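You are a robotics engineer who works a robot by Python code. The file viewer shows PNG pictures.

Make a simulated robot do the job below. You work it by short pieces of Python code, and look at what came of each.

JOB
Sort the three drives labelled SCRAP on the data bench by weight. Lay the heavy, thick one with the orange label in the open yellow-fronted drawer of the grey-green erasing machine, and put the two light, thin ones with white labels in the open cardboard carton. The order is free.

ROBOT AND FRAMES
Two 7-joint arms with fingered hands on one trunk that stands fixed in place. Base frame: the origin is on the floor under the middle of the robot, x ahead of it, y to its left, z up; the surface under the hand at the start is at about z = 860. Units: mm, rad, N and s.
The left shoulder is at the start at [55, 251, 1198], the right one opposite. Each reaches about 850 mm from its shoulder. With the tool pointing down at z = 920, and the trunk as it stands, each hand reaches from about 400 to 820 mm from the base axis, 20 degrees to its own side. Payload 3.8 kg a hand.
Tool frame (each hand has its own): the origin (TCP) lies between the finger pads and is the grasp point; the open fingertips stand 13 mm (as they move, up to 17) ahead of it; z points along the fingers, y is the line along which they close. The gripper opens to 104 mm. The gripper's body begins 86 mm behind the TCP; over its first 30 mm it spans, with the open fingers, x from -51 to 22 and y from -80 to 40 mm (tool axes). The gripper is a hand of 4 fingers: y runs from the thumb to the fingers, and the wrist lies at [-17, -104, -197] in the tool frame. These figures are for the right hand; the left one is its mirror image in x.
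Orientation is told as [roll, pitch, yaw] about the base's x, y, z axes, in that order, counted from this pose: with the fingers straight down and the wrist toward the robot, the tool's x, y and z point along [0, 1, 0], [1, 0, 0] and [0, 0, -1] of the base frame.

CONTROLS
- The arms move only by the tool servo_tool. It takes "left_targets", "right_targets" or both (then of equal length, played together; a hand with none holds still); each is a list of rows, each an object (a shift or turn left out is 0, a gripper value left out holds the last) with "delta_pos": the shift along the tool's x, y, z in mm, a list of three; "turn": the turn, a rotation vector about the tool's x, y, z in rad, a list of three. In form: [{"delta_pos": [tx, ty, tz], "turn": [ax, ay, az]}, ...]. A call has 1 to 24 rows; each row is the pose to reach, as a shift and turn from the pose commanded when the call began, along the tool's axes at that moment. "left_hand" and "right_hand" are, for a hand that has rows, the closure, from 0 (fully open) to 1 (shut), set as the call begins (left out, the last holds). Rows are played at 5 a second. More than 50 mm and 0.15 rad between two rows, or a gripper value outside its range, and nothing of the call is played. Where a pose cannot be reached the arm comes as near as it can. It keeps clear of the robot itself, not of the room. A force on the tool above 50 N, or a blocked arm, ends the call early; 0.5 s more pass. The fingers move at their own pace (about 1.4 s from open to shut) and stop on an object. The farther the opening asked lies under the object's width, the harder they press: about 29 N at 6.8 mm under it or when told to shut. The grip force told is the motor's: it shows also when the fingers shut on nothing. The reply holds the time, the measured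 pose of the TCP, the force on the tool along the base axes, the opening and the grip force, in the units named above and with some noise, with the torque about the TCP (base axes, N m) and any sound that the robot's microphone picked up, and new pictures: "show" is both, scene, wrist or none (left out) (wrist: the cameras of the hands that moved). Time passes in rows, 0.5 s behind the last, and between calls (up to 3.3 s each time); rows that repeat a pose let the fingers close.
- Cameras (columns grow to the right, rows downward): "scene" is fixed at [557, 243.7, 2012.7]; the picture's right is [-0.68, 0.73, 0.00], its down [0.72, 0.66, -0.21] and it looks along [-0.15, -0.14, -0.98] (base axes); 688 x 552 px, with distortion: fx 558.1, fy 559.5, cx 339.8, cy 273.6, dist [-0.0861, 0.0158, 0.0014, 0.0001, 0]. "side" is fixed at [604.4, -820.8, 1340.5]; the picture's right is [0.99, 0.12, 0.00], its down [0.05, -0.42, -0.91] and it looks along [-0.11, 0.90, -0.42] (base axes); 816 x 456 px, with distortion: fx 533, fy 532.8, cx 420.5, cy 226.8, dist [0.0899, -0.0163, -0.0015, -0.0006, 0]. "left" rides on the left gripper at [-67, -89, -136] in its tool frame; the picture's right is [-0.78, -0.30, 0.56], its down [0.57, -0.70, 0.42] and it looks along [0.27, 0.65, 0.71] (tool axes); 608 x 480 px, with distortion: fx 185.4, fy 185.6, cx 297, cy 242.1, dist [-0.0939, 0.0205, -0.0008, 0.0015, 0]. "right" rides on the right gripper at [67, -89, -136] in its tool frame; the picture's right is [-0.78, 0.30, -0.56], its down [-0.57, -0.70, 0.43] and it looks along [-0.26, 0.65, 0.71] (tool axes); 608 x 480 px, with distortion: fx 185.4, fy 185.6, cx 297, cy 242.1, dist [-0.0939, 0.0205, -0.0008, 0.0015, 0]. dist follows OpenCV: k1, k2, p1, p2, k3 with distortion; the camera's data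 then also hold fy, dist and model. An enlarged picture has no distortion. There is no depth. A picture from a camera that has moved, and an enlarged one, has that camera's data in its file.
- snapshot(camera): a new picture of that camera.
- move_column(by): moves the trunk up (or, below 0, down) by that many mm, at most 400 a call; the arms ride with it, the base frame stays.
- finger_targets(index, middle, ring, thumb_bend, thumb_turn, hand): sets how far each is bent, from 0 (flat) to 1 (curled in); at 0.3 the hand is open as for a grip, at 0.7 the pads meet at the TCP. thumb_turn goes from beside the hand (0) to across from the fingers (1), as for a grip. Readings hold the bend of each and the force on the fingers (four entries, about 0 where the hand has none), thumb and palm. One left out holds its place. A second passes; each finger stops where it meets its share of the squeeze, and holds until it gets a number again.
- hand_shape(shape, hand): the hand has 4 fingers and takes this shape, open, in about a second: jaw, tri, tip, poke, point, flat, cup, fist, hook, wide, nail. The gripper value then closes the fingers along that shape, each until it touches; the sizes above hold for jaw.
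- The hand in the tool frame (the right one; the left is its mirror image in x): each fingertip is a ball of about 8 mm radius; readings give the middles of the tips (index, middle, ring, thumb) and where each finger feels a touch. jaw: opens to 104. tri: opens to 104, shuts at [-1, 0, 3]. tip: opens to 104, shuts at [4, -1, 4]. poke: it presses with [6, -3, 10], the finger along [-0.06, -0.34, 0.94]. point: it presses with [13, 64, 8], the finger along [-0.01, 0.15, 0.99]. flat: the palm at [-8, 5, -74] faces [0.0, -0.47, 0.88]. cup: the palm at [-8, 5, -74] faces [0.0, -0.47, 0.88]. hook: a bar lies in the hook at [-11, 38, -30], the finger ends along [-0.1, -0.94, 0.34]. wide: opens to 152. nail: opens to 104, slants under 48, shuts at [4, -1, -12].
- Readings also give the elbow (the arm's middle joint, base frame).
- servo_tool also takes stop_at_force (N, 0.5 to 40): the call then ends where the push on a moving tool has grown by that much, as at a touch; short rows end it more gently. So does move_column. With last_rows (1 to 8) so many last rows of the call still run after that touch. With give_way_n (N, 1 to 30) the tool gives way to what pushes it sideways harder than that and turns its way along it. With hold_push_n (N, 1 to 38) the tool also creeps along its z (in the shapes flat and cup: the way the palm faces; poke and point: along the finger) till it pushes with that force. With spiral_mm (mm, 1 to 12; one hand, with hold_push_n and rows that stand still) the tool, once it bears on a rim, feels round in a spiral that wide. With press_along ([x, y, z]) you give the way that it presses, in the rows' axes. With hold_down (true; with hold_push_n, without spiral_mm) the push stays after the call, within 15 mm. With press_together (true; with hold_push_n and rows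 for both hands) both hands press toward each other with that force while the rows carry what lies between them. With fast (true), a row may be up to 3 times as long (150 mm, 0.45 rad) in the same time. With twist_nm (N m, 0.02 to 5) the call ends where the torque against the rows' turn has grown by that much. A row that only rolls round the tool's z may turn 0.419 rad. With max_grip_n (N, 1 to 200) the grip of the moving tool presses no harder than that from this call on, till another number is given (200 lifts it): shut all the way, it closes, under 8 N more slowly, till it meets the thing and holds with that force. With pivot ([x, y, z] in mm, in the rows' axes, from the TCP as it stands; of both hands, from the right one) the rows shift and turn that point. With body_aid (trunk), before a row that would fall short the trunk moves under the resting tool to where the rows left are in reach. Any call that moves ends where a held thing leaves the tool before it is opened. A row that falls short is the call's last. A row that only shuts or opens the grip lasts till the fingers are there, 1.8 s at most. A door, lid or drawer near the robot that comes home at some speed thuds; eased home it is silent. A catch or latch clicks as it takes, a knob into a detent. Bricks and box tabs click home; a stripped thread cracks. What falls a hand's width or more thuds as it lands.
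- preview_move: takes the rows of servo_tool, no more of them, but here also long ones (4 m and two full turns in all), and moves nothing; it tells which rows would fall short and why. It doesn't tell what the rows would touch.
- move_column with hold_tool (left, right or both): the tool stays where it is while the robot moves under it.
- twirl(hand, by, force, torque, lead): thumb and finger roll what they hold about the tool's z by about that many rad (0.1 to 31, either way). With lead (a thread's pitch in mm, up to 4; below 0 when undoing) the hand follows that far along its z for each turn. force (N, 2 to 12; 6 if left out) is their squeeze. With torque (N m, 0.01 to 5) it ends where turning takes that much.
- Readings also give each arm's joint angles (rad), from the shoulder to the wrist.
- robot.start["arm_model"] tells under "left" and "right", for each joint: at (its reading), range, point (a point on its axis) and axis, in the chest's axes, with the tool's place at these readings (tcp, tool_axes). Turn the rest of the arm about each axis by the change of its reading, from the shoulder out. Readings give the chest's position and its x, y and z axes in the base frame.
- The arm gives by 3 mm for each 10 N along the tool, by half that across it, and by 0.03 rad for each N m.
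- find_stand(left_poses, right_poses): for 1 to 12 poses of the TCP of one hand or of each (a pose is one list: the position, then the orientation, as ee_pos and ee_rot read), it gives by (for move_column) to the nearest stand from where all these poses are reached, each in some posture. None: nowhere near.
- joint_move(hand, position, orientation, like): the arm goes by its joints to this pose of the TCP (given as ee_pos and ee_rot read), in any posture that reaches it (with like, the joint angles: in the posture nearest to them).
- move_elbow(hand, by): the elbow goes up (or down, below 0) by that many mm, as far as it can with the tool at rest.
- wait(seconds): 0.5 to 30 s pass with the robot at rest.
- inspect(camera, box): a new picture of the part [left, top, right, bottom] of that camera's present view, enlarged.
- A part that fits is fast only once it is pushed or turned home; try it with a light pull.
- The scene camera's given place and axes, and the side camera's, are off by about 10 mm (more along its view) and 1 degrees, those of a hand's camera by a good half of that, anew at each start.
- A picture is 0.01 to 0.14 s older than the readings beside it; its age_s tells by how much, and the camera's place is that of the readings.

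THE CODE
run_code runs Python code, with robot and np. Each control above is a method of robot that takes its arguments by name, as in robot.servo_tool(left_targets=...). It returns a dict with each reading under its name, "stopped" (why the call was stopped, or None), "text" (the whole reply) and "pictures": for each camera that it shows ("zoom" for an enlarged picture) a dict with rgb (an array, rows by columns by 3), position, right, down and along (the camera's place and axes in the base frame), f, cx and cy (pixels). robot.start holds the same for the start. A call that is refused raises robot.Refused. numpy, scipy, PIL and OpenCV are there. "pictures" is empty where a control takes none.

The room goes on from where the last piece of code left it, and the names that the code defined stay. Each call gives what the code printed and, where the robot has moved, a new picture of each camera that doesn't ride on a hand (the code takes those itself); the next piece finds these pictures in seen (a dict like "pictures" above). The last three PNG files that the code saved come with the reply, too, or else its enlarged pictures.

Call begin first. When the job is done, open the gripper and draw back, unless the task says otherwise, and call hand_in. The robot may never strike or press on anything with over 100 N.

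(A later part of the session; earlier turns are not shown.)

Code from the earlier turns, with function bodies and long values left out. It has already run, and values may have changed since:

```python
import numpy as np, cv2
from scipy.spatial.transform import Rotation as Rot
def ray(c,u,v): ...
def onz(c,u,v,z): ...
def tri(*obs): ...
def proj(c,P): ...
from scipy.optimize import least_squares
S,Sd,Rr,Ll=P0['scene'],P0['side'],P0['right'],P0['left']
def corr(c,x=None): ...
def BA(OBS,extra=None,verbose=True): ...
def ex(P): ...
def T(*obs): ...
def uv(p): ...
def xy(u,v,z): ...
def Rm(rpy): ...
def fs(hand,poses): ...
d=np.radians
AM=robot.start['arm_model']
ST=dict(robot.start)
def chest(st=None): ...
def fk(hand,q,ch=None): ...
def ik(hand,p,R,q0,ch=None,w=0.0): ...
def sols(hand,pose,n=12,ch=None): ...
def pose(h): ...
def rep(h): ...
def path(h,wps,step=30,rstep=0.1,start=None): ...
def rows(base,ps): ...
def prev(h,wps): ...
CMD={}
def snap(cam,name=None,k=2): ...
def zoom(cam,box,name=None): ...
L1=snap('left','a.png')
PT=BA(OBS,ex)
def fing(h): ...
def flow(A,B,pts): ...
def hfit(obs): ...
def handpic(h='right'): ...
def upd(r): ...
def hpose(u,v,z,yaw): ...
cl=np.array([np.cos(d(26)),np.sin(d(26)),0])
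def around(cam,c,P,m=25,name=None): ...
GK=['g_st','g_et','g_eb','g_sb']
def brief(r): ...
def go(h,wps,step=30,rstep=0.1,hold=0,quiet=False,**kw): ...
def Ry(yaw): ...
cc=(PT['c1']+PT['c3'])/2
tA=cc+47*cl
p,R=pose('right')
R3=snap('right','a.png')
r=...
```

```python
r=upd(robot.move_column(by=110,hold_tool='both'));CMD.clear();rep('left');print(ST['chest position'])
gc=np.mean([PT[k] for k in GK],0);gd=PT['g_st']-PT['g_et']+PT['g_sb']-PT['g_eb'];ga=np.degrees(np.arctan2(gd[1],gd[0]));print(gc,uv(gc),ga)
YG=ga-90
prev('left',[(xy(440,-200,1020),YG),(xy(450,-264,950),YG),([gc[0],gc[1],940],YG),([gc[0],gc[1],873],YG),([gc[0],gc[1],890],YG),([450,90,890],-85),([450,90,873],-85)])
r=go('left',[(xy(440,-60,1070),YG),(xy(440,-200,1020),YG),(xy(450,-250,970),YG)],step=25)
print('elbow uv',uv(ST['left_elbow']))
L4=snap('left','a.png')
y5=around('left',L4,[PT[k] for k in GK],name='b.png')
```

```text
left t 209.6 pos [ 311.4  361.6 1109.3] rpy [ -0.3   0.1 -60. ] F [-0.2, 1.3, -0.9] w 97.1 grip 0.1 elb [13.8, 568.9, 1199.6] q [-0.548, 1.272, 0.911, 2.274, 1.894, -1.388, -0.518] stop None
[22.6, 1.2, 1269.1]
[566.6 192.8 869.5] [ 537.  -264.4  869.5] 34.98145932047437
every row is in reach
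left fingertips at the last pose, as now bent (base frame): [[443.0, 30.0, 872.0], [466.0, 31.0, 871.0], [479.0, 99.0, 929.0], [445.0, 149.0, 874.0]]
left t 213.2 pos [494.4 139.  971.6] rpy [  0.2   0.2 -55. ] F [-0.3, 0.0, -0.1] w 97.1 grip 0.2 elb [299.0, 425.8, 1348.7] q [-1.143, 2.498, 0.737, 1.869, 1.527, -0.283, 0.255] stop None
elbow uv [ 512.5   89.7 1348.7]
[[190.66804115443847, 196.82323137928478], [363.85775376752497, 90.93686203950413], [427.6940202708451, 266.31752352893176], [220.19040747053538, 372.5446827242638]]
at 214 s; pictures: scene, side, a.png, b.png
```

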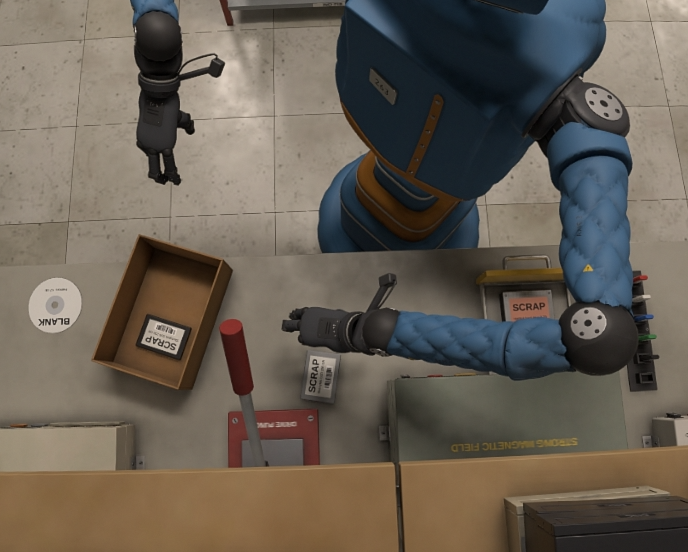

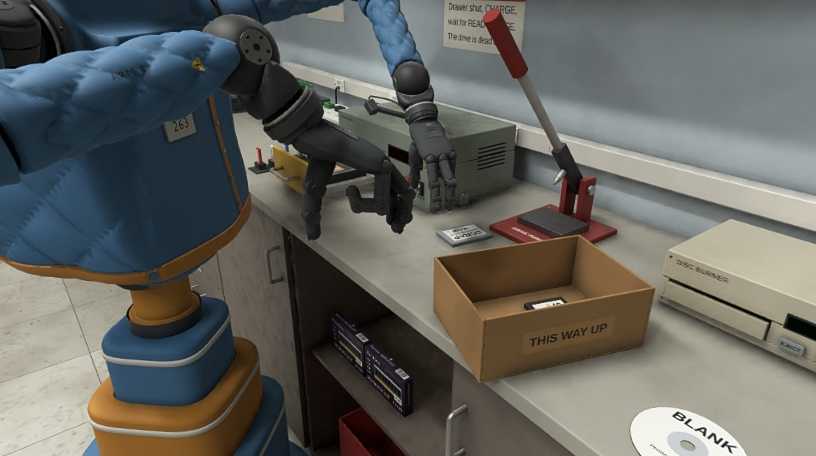

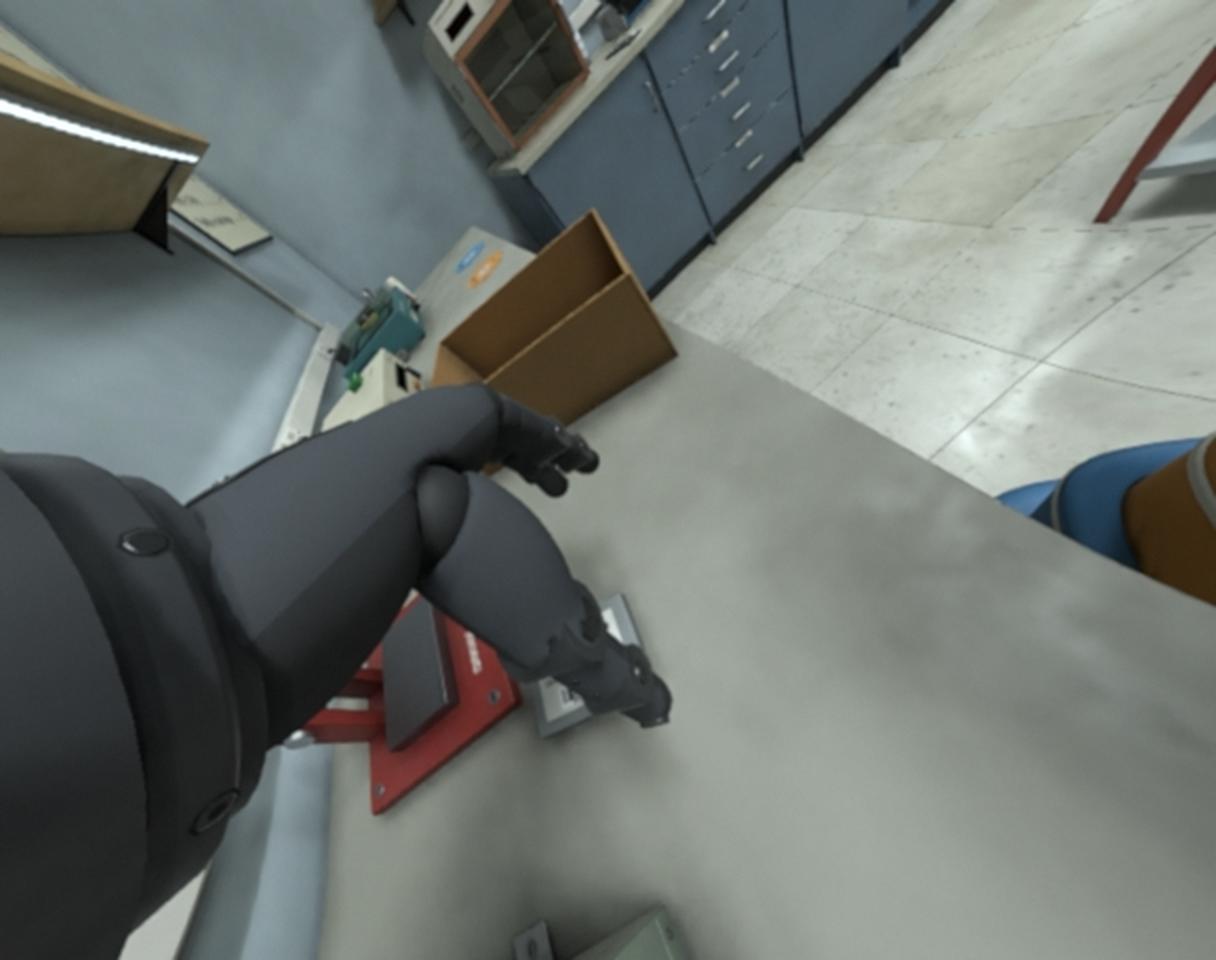

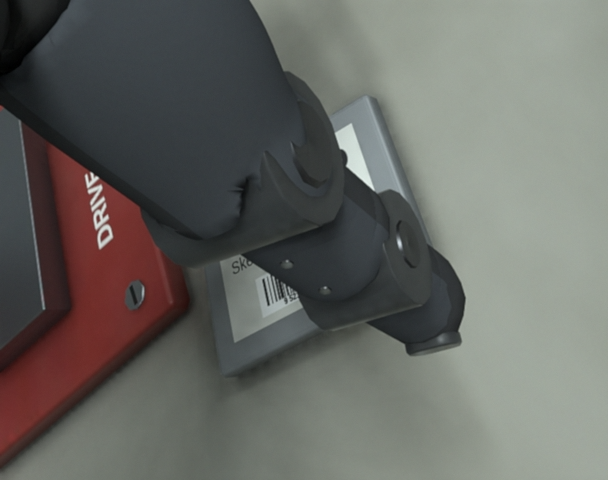

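```python
o,d1=ray(corr(S),8,473);_,d2=ray(corr(S),680,447);n=np.cross(d1,d2)
for c,u_,v_ in ((L4,50,51),(L4,103,73),(L1,60,106),(L1,138,113)):
    o2,dd=ray(corr(c),u_,v_);t=(o-o2)@n/(dd@n);print('shelf',uv(o2+t*dd))
prev('left',[([gc[0],gc[1],940],YG),([gc[0],gc[1],873],YG),([gc[0],gc[1],890],YG),([450,90,890],-85),([450,90,873],-85)])
r=go('left',[(xy(490,-260,945),YG)],step=10,left_hand=0.13,max_grip_n=9);print('elbow uv',uv(ST['left_elbow']))
```

```text
shelf [  637.8 -1225.1  1429.9]
shelf [  639.4 -1564.4  1414.7]
shelf [ 638.1 -585.9 1431.6]
shelf [  638.9 -1491.5  1419.1]
left hand would fall short: row 1, 2, 3, 4, 5 (row 1: joint 1, 2 at its end (1 is at the shoulder); short by 42.0 mm and 0.0 rad; another posture of the arm reaches the last pose; with body_aid the robot looks for a place from which the rows are in reach)
left fingertips at the last pose, as now bent (base frame): [[443.0, 31.0, 871.0], [466.0, 32.0, 870.0], [479.0, 101.0, 927.0], [445.0, 151.0, 872.0]]
!! err 13.1
left t 217.9 pos [520.8 158.8 953.1] rpy [  0.2   0.1 -55. ] F [0.2, -0.1, 0.0] w 93.0 grip 0.1 elb [308.9, 412.1, 1346.2] q [-1.169, 2.56, 0.646, 1.723, 1.998, -0.188, -0.218] stop None
elbow uv [ 509.8   73.  1346.2]
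at 218 s; pictures: scene, side
```

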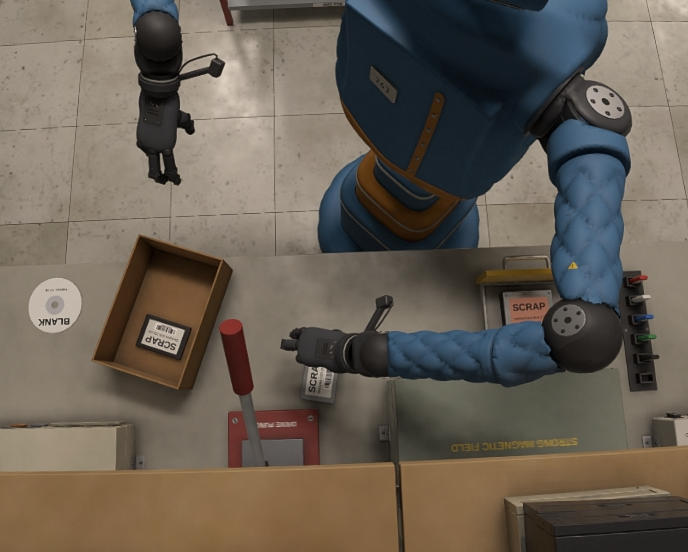

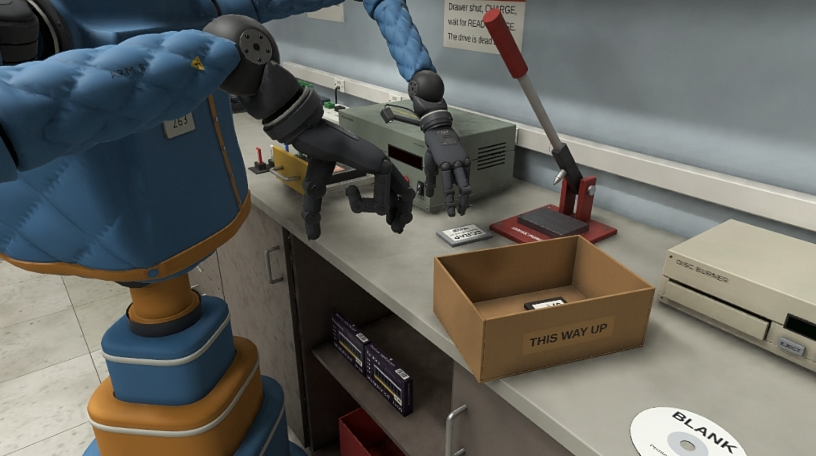

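```python
r=go('left',[(xy(450,-240,985),YG),(xy(440,-190,1030),YG),(xy(430,-60,1090),YG)],step=20);print('elbow uv',uv(ST['left_elbow']))
q0=np.array(ST['left_joint angles'])
p,R=pose('left')
def ik_e(hand,p,R,q0,ez):
    rg=np.array(AM[hand]['range'])
    def f(q):
        a,b,pts=fk(hand,q)
        return np.concatenate([(a-p),200*Rot.from_matrix(b@R.T).as_rotvec(),[0.2*(pts[3][2]-ez)]])
    s=least_squares(f,q0,bounds=(rg[:,0]+.02,rg[:,1]-.02));return s.x,np.linalg.norm(s.fun)
qq=np.array([1.2,1.0,-1.3,2.1,1.7,-1.1,-0.3])
for P_,ez in ((p,1230),(p,1280),(xy(450,-250,970),1250),(np.array([gc[0],gc[1],873]),1220)):
    q1,e=ik_e('left',P_,R,qq,ez);print(np.array2string(q1,precision=2),e,uv(fk('left',q1)[2][3]))
q1,e=ik_e('left',p,R,qq,1250)
for s in np.linspace(0,1,7):
    a,b,pts=fk('left',q0+(q1-q0)*s);print(uv(a),'wrist',uv(pts[5]),'elb',uv(pts[3]))
```

```text
left t 221.5 pos [ 347.2  262.1 1089.9] rpy [ -0.4  -0.2 -55.1] F [0.0, 0.6, 0.3] w 93.2 grip 0.1 elb [88.2, 567.9, 1312.8] q [-0.291, 1.719, 0.36, 2.4, 1.749, -0.827, -0.117] stop None
elbow uv [ 463.9  339.2 1312.8]
[ 0.59  1.42 -0.4   2.38  1.64 -1.11 -0.09] 3.6760212466785935e-13 [ 465.3  333.7 1230. ]
[ 2.1   1.5  -1.99  2.38  1.71 -0.94 -0.11] 8.663536065984729e-14 [ 464.  339. 1280.]
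[ 1.58  0.83 -1.83  1.84  1.41 -0.65  0.1 ] 1.3081525293494942e-11 [ 525.9  134.5 1250. ]
[ 1.49  0.67 -2.01  1.34  2.   -0.44 -0.6 ] 3.3674206313126287e-13 [ 517.5   87.9 1220. ]
[ 426.7  -58.9 1092.1] wrist [ 462.2   42.  1288. ] elb [ 459.5  340.  1313.3]
[ 434.9  -50.9 1092.4] wrist [ 466.6   51.1 1288.3] elb [ 453.7  349.5 1303.1]
[ 439.2  -46.7 1092. ] wrist [ 469.6   56.6 1287.4] elb [ 450.6  355.1 1290.9]
[ 440.1  -46.1 1091.1] wrist [ 471.1   58.1 1286. ] elb [ 450.4  356.4 1278. ]
[ 438.5  -48.8 1090.3] wrist [ 471.2   55.6 1284.8] elb [ 453.   353.5 1266. ]
[ 435.1  -53.8 1089.8] wrist [ 469.9   49.3 1284.6] elb [ 458.1  346.8 1256.2]
[ 430.8  -60.2 1089.9] wrist [ 467.2   40.  1286. ] elb [ 465.2  336.8 1250. ]
at 222 s; pictures: scene, side
```

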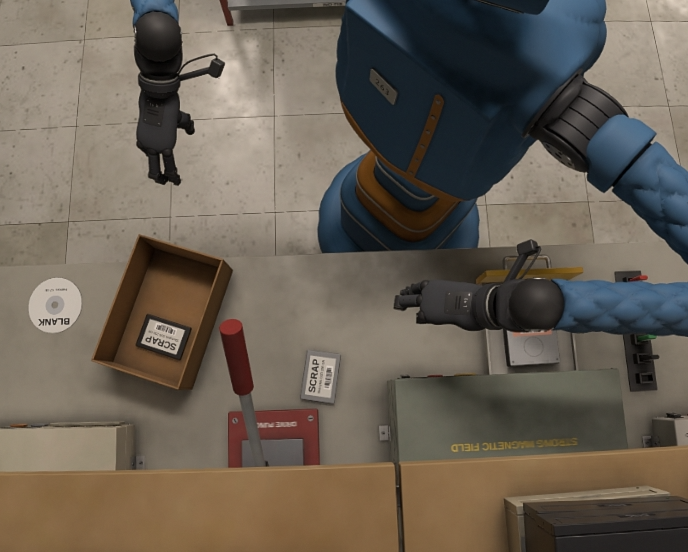

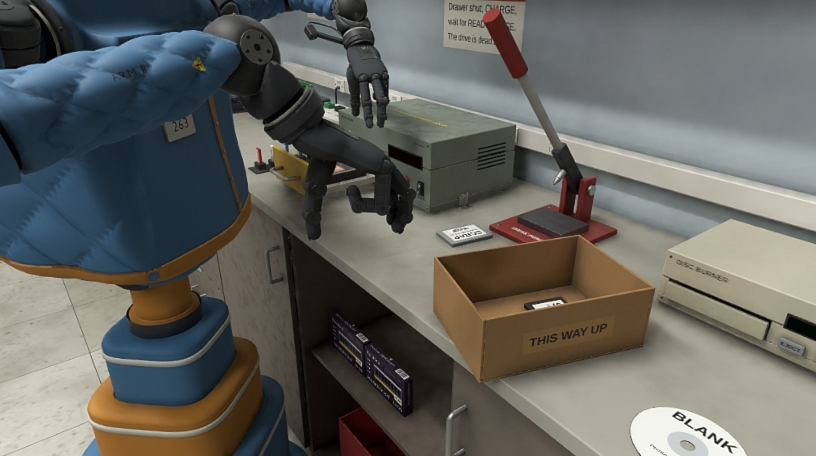

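```python
print(np.array2string(q1,precision=2))
r=upd(robot.joint_move(hand='left',position=[float(x) for x in p],orientation=[0,0,d(YG)],like=[float(x) for x in q1]));CMD.clear();rep('left')
r=prev('left',[(xy(440,-190,1030),YG),(xy(450,-250,970),YG),([gc[0],gc[1],940],YG),([gc[0],gc[1],873],YG),([gc[0],gc[1],890],YG),([450,90,890],-85),([450,90,873],-85)])
if 'every row' in r['text'] and ST['left_joint angles'][1]<1.5:
    r=go('left',[(xy(440,-190,1030),YG),(xy(450,-250,970),YG),(xy(490,-260,945),YG)],step=20);print('elbow uv',uv(ST['left_elbow']))
```

```text
[ 0.87  1.47 -0.71  2.38  1.67 -1.04 -0.09]
left t 224.6 pos [ 348.7  261.8 1091.3] rpy [ -0.1   0.  -55.2] F [-0.4, 0.1, 0.3] w 93.2 grip 0.1 elb [90.6, 568.5, 1249.3] q [0.819, 1.466, -0.654, 2.4, 1.648, -1.059, -0.073] stop None
every row is in reach
left fingertips at the last pose, as now bent (base frame): [[443.0, 39.0, 867.0], [465.0, 39.0, 868.0], [479.0, 101.0, 926.0], [445.0, 145.0, 869.0]]
left t 228.3 pos [528.7 163.5 943.5] rpy [ -0.3   0.2 -54.9] F [0.0, -0.1, 0.5] w 93.2 grip 0.0 elb [248.1, 444.5, 1113.7] q [0.911, 0.716, -0.948, 1.681, 1.199, -1.087, -0.222] stop None
elbow uv [ 489.7  138.9 1113.7]
at 228 s; pictures: scene, side
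```

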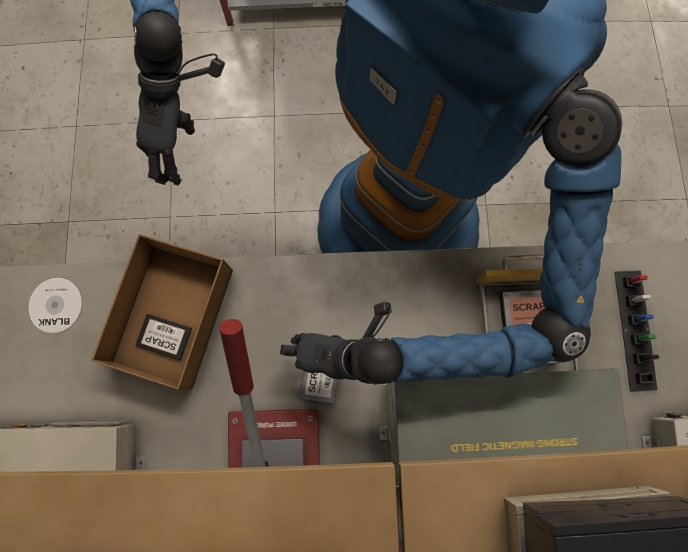

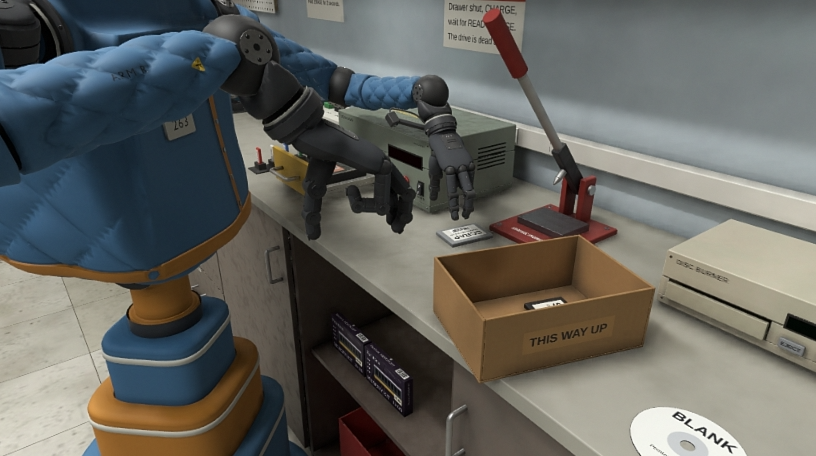

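```python
r=upd(robot.move_elbow(hand='left',by=130));CMD.clear();rep('left')
def clear_m():
    pts=fk('left',ST['left_joint angles'])[2];e,w=uv(pts[3]),uv(pts[5])
    ds=[]
    for s in np.linspace(0,1,21):
        P=w+(e-w)*s;dv=np.array([max(550-P[0],0),max(-130-P[1],0,P[1]-275),max(P[2]-1031,0)]);ds.append(np.linalg.norm(dv)-(32+13*s))
    print('elbow',e,'wrist',w,'machine clearance %.0f'%min(ds))
clear_m()
if ST['left_elbow'][2]>1190:
    r=go('left',[([gc[0],gc[1],935],YG)],step=10,hold=1);clear_m()
    L4=snap('left','a.png')
    y5=around('left',L4,[PT[k] for k in GK],name='b.png')
    z=zoom('side',[370,60,530,260],'c.png')
```

```text
left t 230.2 pos [529.2 163.6 944.7] rpy [ -0.2   0.2 -54.8] F [0.5, -0.1, -0.3] w 93.2 grip 0.0 elb [282.8, 459.7, 1244.6] q [1.559, 0.798, -1.864, 1.688, 1.529, -0.595, -0.075] stop None
elbow [ 526.8  124.5 1242. ] wrist [ 520.9 -157.4 1142.3] machine clearance 86
left t 231.6 pos [567.  192.2 934.6] rpy [  0.3  -0.2 -54.8] F [-0.2, -0.4, 0.3] w 93.2 grip 0.0 elb [286.3, 457.8, 1229.1] q [1.492, 0.777, -1.789, 1.496, 1.709, -0.625, -0.351] stop None
elbow [ 525.   118.4 1227.1] wrist [ 567.  -162.1 1132.1] machine clearance 74
[[146.5806225892599, 210.37256964006633], [346.03140902160624, 82.68639556526875], [451.99334592441926, 247.81090751857988], [198.07920247415157, 381.28307772434476]]
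at 232 s; pictures: scene, side, a.png, b.png, c.png
```

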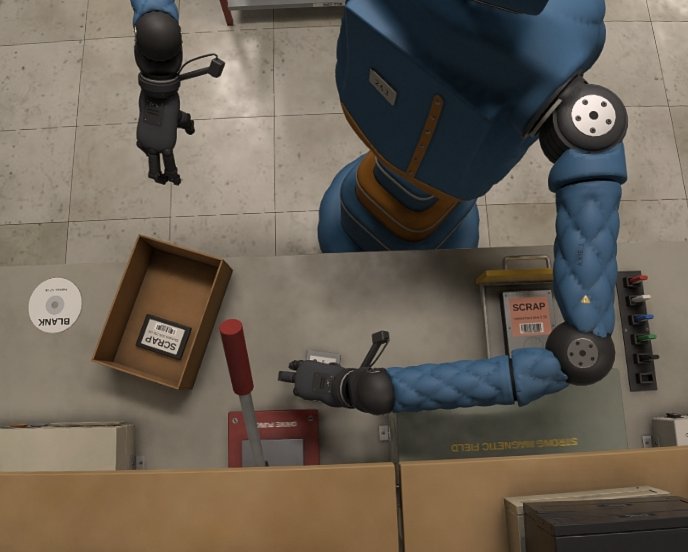

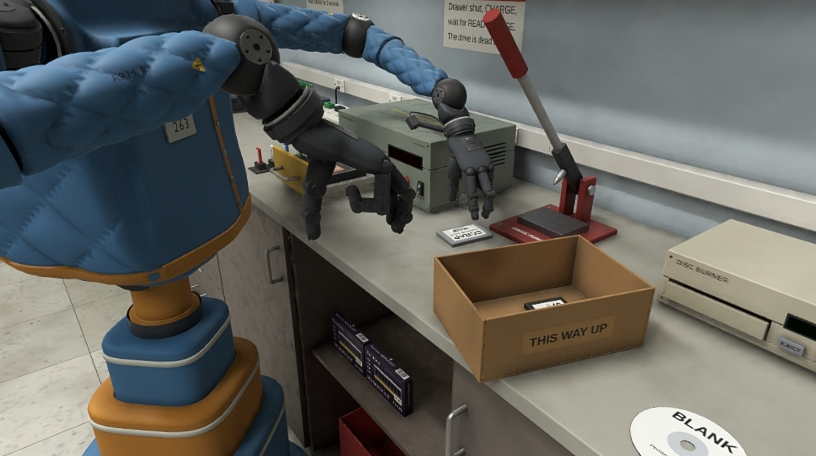

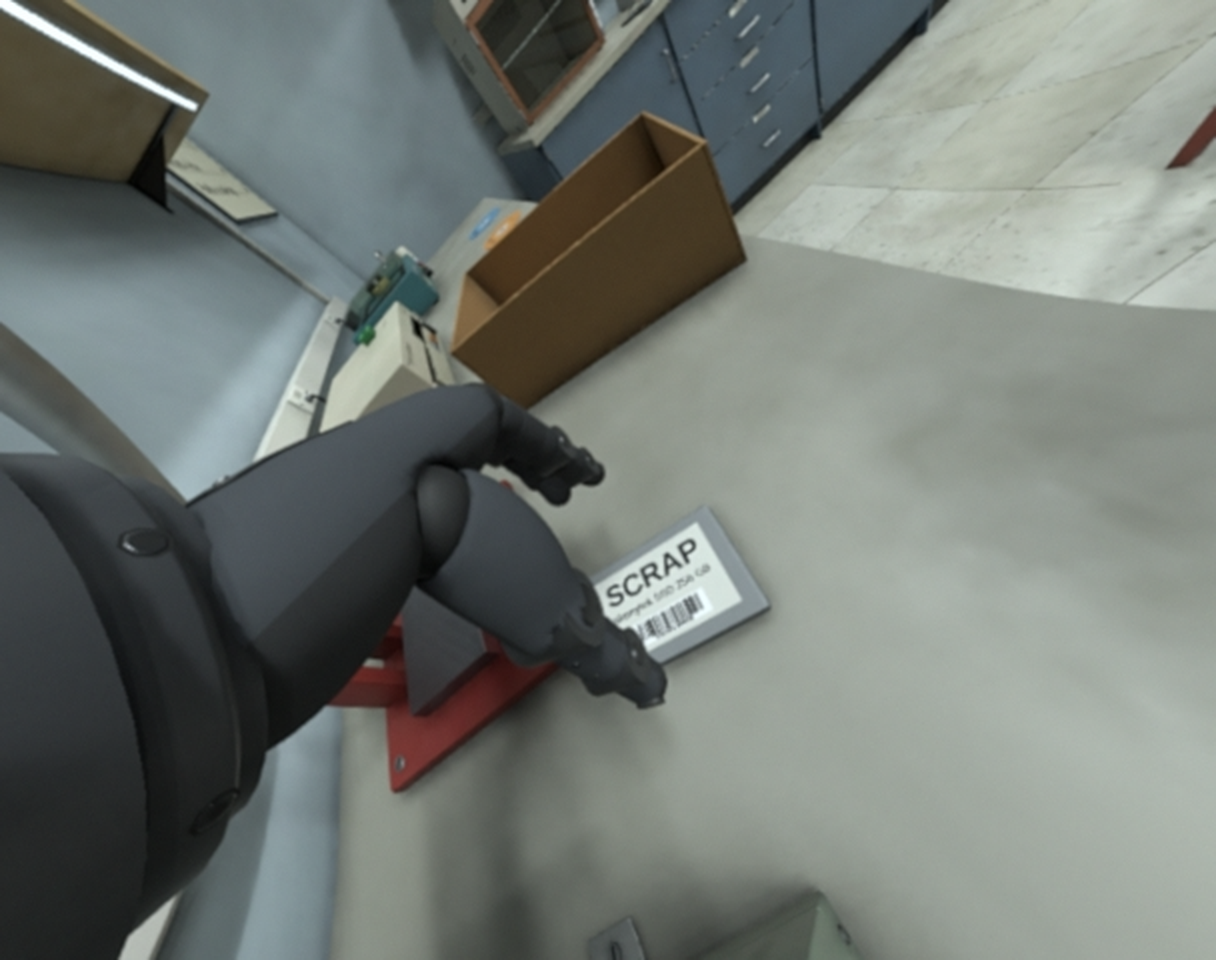

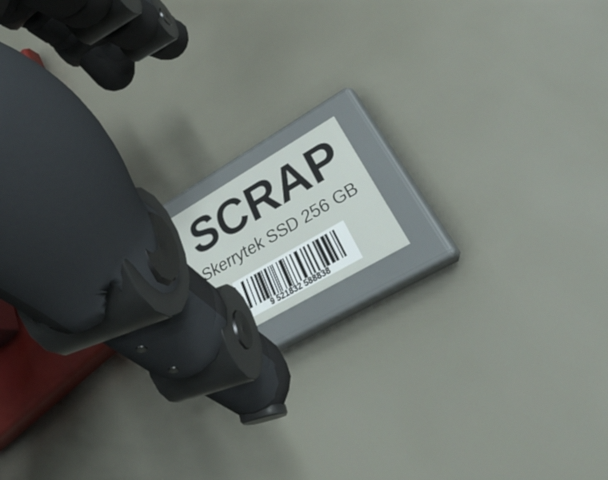

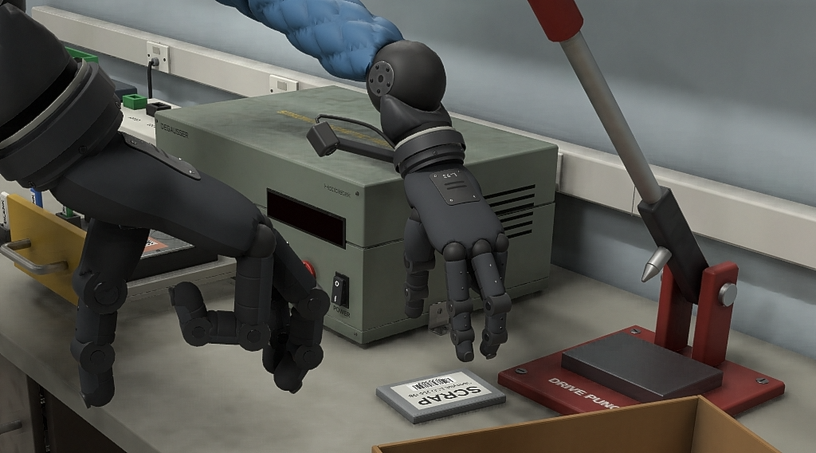

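```python
dlt=(onz(corr(y5),348,88,869.5)-PT['g_et']+onz(corr(y5),458,252,869.5)-PT['g_eb'])/2;print(dlt)
g=gc+dlt*0.7
r=go('left',[([g[0],g[1],900],Ry(YG))],step=5,stop_at_force=3);clear_m()
if not r['stopped']:
    r=go('left',[([g[0],g[1],881],Ry(YG))],step=4,stop_at_force=3);clear_m()
if not r['stopped']:
    r=go('left',[([g[0],g[1],868],Ry(YG))],step=1.3,stop_at_force=2.5);clear_m();fing('left')
za=zoom('left',[260,190,420,380],'a.png')
z=zoom('side',[370,60,530,260],'c.png')
```

```text
[-1.3  1.6 -0.1]
left t 233.6 pos [566.4 192.7 898. ] rpy [  0.2  -1.  -55.2] F [0.4, -0.8, -0.1] w 93.2 grip 0.0 elb [285.5, 450.4, 1209.5] q [1.414, 0.754, -1.794, 1.436, 1.735, -0.552, -0.435] stop None
elbow [ 521.2  113.8 1211.2] wrist [ 568.5 -158.6 1097.1] machine clearance 40
left t 235.1 pos [568.1 193.5 881.7] rpy [  0.5  -1.1 -55.1] F [0.2, 0.0, -0.9] w 93.2 grip 0.0 elb [288.6, 446.9, 1199.2] q [1.368, 0.735, -1.78, 1.391, 1.745, -0.534, -0.475] stop None
elbow [ 518.2  109.8 1199.3] wrist [ 570.1 -158.7 1078.2] machine clearance 23
  >> ["stopped in row 9 (left hand): the force on the tool changed by as much as was asked; the commanded pose now lies on the row's line, as far along as the tool got"]
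!! err 4.9
left t 237.4 pos [566.1 194.7 872.8] rpy [  0.4  -0.8 -55.2] F [-1.7, 0.5, 4.7] w 88.1 grip 9.1 elb [287.5, 444.5, 1190.8] q [1.351, 0.728, -1.777, 1.375, 1.744, -0.531, -0.485] stop stopped in row 9 (left hand): the force on the tool changed by as much as was asked; the commanded pose now lies on the row's line, as far along as the tool got
elbow [ 515.3  108.4 1194.1] wrist [ 568.6 -158.3 1069.9] machine clearance 15
 forces [0.1, 0.1, 0.0, 0.0, 4.0, 0.1] touch [None, None, None, [-2.0, -52.1, 12.0]] tips [[-11.1, 47.9, 6.7], [10.9, 47.5, 3.6], [30.0, -6.9, -56.7], [1.5, -45.8, 5.6]] meanF None T [0.17, 0.12, 0.01]
at 237 s; pictures: scene, side, a.png, c.png
```

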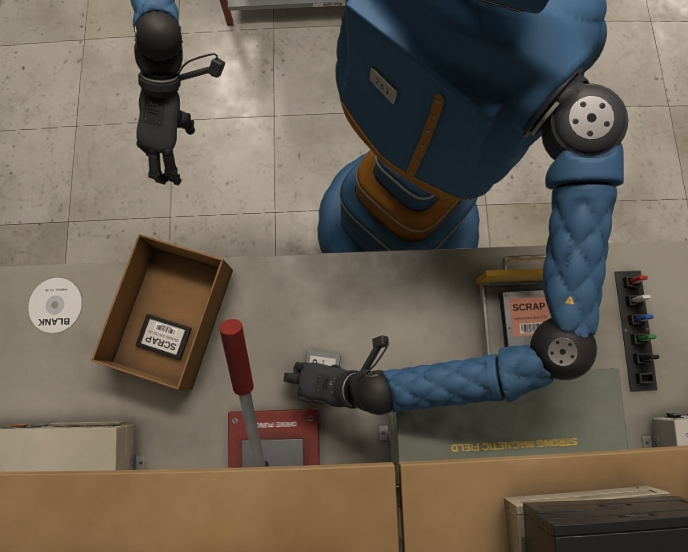

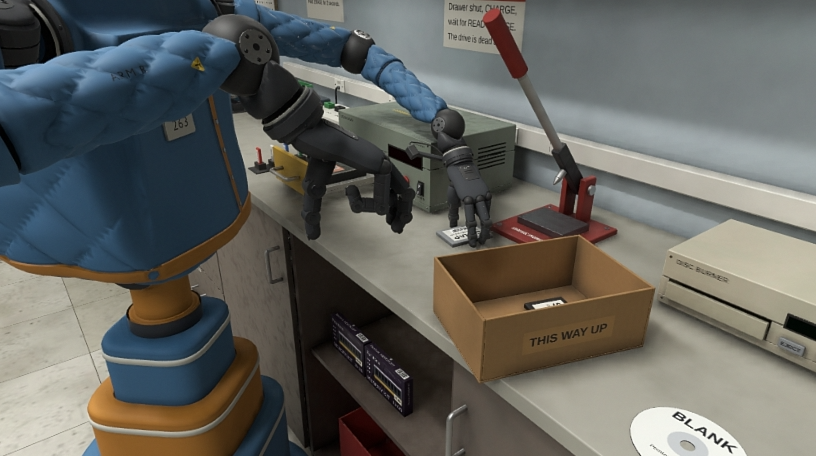

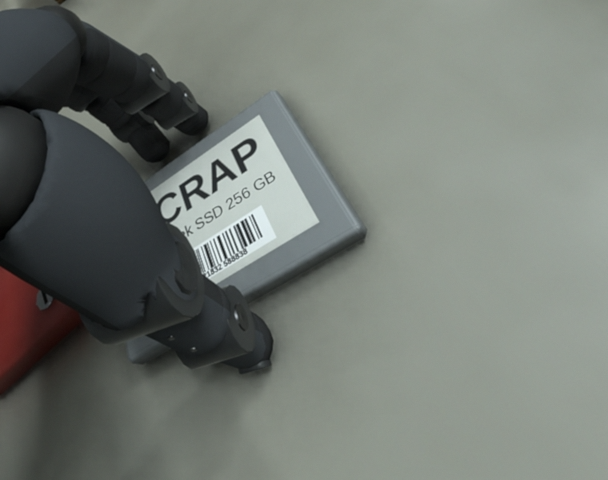

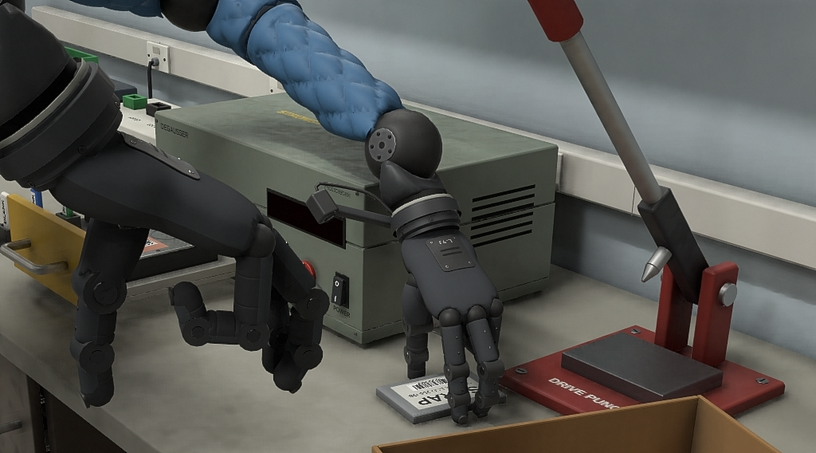

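```python
p,R=pose('left')
r=go('left',[(p+[0,0,1.0],Ry(YG))],hold=2);fing('left')
r=go('left',[CMD['left']],hold=8,left_hand=1.0,max_grip_n=9,hold_push_n=2);fing('left')
za=zoom('left',[260,190,420,380],'a.png')
p,R=pose('left')
r=go('left',[(p+[0,0,10],R)],step=2.5,hold=3);fing('left')
r=upd(robot.wait(seconds=2));fing('left')
zb=zoom('left',[260,190,420,380],'b.png')
print(flow(za,zb,[(261,115),(318,222),(245,150)]))
```

```text
left t 238.4 pos [566.1 193.  872.8] rpy [ -0.2  -1.3 -54.8] F [-0.9, -0.8, 0.0] w 90.4 grip 0.1 elb [285.5, 442.1, 1193.8] q [1.346, 0.73, -1.772, 1.375, 1.752, -0.525, -0.485] stop None
 forces [0.0, 0.0, 0.0, 0.0, 0.1, 0.0] touch None tips [[-11.9, 53.5, 3.9], [10.5, 53.6, 4.8], [30.6, -6.5, -53.9], [0.2, -54.1, 2.9]] meanF [0.2, 0.05, -0.1] T [-0.02, 0.02, 0.0]
left t 241.8 pos [566.5 193.9 873. ] rpy [ -0.1  -1.  -54.7] F [-0.5, 0.9, 2.3] w 64.5 grip 8.6 elb [285.5, 442.1, 1193.8] q [1.347, 0.73, -1.772, 1.377, 1.749, -0.527, -0.482] stop None
 forces [3.8, 4.5, 0.0, 0.0, 10.4, 0.1] touch [[-9.8, 34.2, 4.0], [10.6, 33.5, 4.5], None, [-0.7, -37.8, 4.3]] tips [[-10.7, 39.6, 4.0], [11.0, 41.0, 4.5], [30.1, -5.2, -64.2], [0.1, -42.8, 2.8]] meanF [0.18, 0.63, 1.8] T [0.1, 0.03, 0.0]
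left t 243.3 pos [565.3 195.1 880.1] rpy [ -0.1  -1.4 -54.7] F [-0.4, -0.1, -0.8] w 64.5 grip 9.1 elb [287.8, 445.7, 1195.3] q [1.363, 0.74, -1.77, 1.396, 1.74, -0.538, -0.464] stop None
 forces [4.2, 4.5, 0.0, 0.0, 8.7, 0.0] touch [[-10.5, 33.4, 4.5], [10.5, 34.7, 4.6], None, [0.0, -35.9, 2.7]] tips [[-10.7, 39.6, 4.0], [11.0, 41.0, 4.5], [30.1, -5.2, -64.2], [0.1, -42.8, 2.8]] meanF [0.24, -0.55, -1.01] T [0.05, 0.01, 0.0]
 forces [4.2, 4.5, 0.0, 0.0, 8.8, 0.0] touch [[-9.0, 34.0, 4.7], [10.3, 33.9, 4.9], None, [-0.8, -35.8, 3.1]] tips [[-10.7, 39.6, 4.0], [11.0, 41.0, 4.5], [30.1, -5.2, -64.2], [0.1, -42.8, 2.8]] meanF [0.12, -0.05, -0.88] T [0.01, 0.01, 0.0]
[[-0.8 -0.2]
 [-1.5 -1.1]
 [-0.5 -0.7]]
at 245 s; pictures: scene, side, a.png, b.png
```

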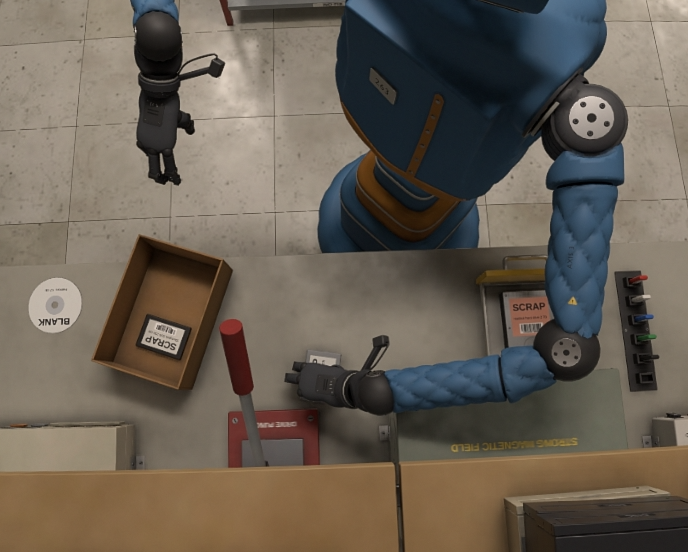

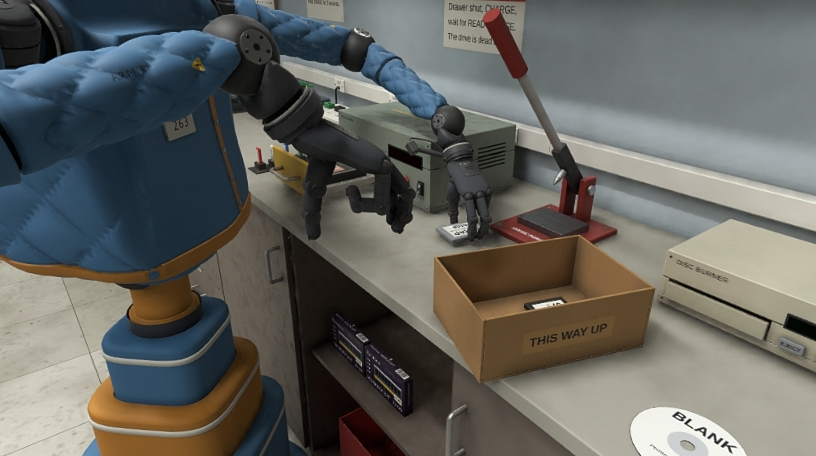

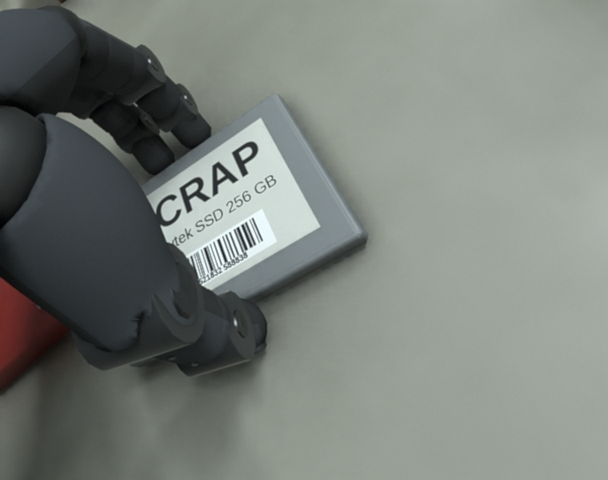

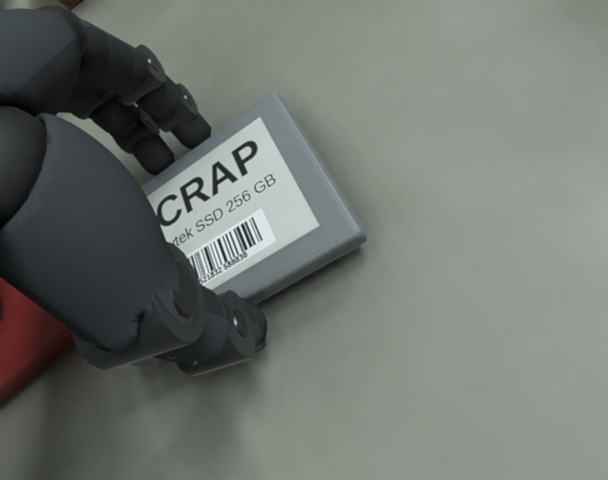

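```python
r=go('left',[([560,188,910],Ry(YG)),(xy(460,-258,910),Ry(YG))],step=12);clear_m()
r=go('left',[([440,95,900],Ry(-85))],step=12,rstep=0.06);clear_m();fing('left')
r=go('left',[([440,95,881],Ry(-85))],step=4,stop_at_force=2.5)
if not r['stopped']:
    r=go('left',[([440,95,867],Ry(-85))],step=1.2,stop_at_force=2.0)
r=upd(robot.wait(seconds=1));fing('left')
zb=zoom('left',[260,190,420,380],'b.png')
```

```text
left t 247.5 pos [508.4 142.6 909.8] rpy [  0.   -1.3 -55.2] F [0.4, 0.4, -1.2] w 64.6 grip 8.9 elb [282.7, 458.0, 1220.3] q [1.473, 0.784, -1.874, 1.733, 1.332, -0.517, 0.079] stop None
elbow [ 523.9  121.2 1222.5] wrist [ 493.9 -152.5 1105.8] machine clearance 64
left t 250.4 pos [439.8  96.2 899.8] rpy [ -0.1  -1.3 -84.9] F [-0.2, 0.7, -0.5] w 64.7 grip 8.9 elb [293.2, 438.2, 1212.9] q [1.424, 0.71, -1.85, 1.754, 1.738, -0.606, -0.637] stop None
elbow [ 517.5   99.5 1211.8] wrist [ 457.3 -170.3 1097.7] machine clearance 84
 forces [4.2, 5.3, 0.1, 0.1, 9.5, 0.0] touch [[-9.1, 33.2, 3.3], [11.3, 33.7, 3.8], None, [0.0, -35.7, 3.9]] tips [[-10.7, 39.6, 4.0], [11.0, 41.0, 4.5], [30.1, -5.2, -64.2], [-0.3, -41.9, 3.6]] meanF None T [0.01, -0.02, 0.01]
left t 251.9 pos [439.5  94.3 880. ] rpy [  0.   -1.1 -85. ] F [0.2, -0.6, -0.5] w 64.1 grip 9.3 elb [295.5, 433.2, 1198.1] q [1.381, 0.695, -1.85, 1.717, 1.73, -0.585, -0.667] stop None
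  >> ["stopped in row 8 (left hand): the force on the tool changed by as much as was asked; the commanded pose now lies on the row's line, as far along as the tool got"]
!! err 5.8
left t 254.1 pos [439.7  94.3 872.7] rpy [  0.   -1.1 -85. ] F [-0.2, 0.3, -0.6] w 64.1 grip 9.1 elb [294.9, 434.3, 1194.1] q [1.365, 0.688, -1.848, 1.702, 1.728, -0.579, -0.679] stop stopped in row 8 (left hand): the force on the tool changed by as much as was asked; the commanded pose now lies on the row's line, as far along as the tool got
 forces [4.6, 4.7, 0.0, 0.0, 10.0, 0.1] touch [[-11.6, 34.2, 4.2], [11.2, 33.7, 4.2], None, [-1.5, -35.7, 3.5]] tips [[-10.7, 39.6, 4.0], [11.0, 41.0, 4.5], [30.1, -5.2, -64.2], [-0.6, -42.0, 2.8]] meanF [0.0, -0.38, -0.35] T [0.03, -0.02, 0.0]
at 255 s; pictures: scene, side, b.png
```

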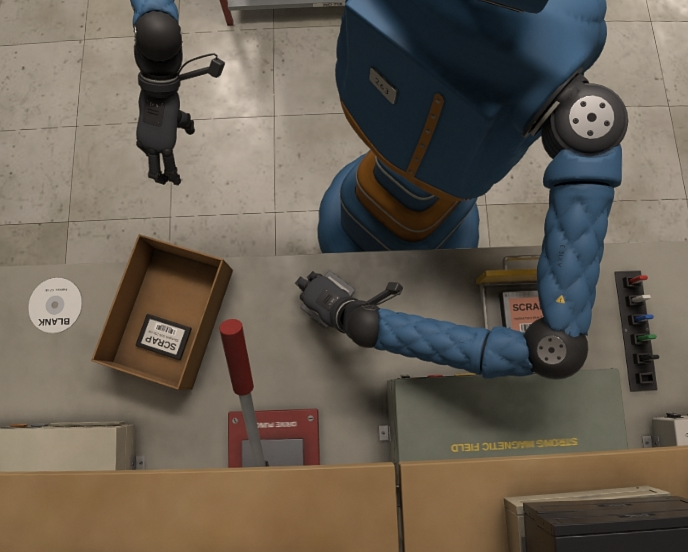

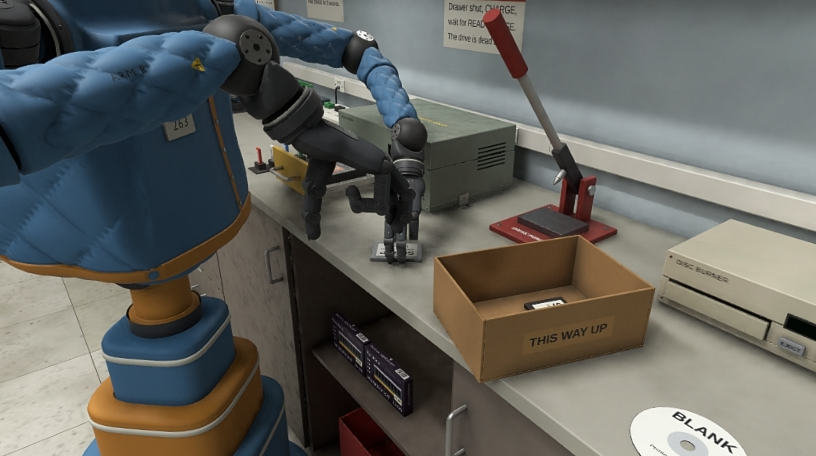

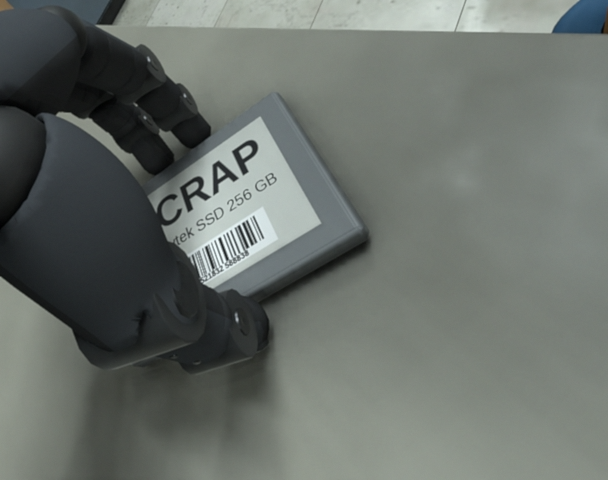

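```python
p,R=pose('left')
r=go('left',[(p,R)],hold=5,left_hand=0.15);fing('left')
r=go('left',[(p+[0,0,30],R)],step=6,stop_at_force=3)
r=go('left',[([430,110,1000],-80),([370,260,1090],-70),([340,340,1120],-65)],step=25);clear_m()
r=upd(robot.move_column(by=-100,hold_tool='both'));CMD.clear();rep('left');rep('right');clear_m()
za=zoom('scene',[285,260,375,335],'a.png');zb=zoom('side',[355,225,445,280],'b.png')
```

```text
left t 257.4 pos [440.1  94.7 872.4] rpy [  0.   -1.1 -84.9] F [-0.5, 0.5, 0.3] w 88.0 grip 0.0 elb [298.1, 432.4, 1194.0] q [1.363, 0.688, -1.847, 1.698, 1.731, -0.581, -0.682] stop None
 forces [0.1, 0.0, 0.0, 0.1, 0.0, 0.0] touch None tips [[-11.4, 51.4, 3.8], [10.4, 52.0, 3.9], [30.6, -7.1, -54.1], [-0.6, -53.2, 3.9]] meanF [0.04, 0.04, 0.05] T [-0.04, 0.02, 0.04]
left t 259.6 pos [440.7  95.8 903.6] rpy [  0.   -1.1 -84.9] F [1.1, 0.0, -0.1] w 88.0 grip 0.0 elb [292.5, 442.7, 1206.8] q [1.415, 0.717, -1.827, 1.761, 1.724, -0.625, -0.628] stop None
left t 263.3 pos [ 339.5  341.7 1118.9] rpy [  0.3  -0.5 -65.3] F [0.1, -0.5, 0.7] w 88.1 grip 0.0 elb [41.2, 574.3, 1268.8] q [1.805, 1.655, -1.573, 2.206, 2.028, -1.176, -0.63] stop None
elbow [ 434.3  375.4 1270.3] wrist [ 529.1   95.9 1318.4] machine clearance 228
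left t 265.2 pos [ 340.1  341.9 1118.5] rpy [  0.2  -0.1 -65.2] F [-0.4, 0.2, -0.3] w 88.1 grip 0.0 elb [78.4, 572.6, 1178.4] q [2.152, 1.611, -1.496, 2.159, 2.182, -1.447, -0.469] stop None
right t 265.2 pos [ 450.3 -250.6 1080. ] rpy [ 0.   0.  25.8] F [-0.4, 0.5, 0.2] w 81.9 grip 0.1 elb [205.7, -539.4, 1157.1] q [1.482, 1.176, -0.932, 2.243, 1.429, -1.433, 0.585] stop None
elbow [ 458.8  351.8 1179.5] wrist [ 530.1   96.7 1318.3] machine clearance 145
at 265 s; pictures: scene, side, a.png, b.png
```

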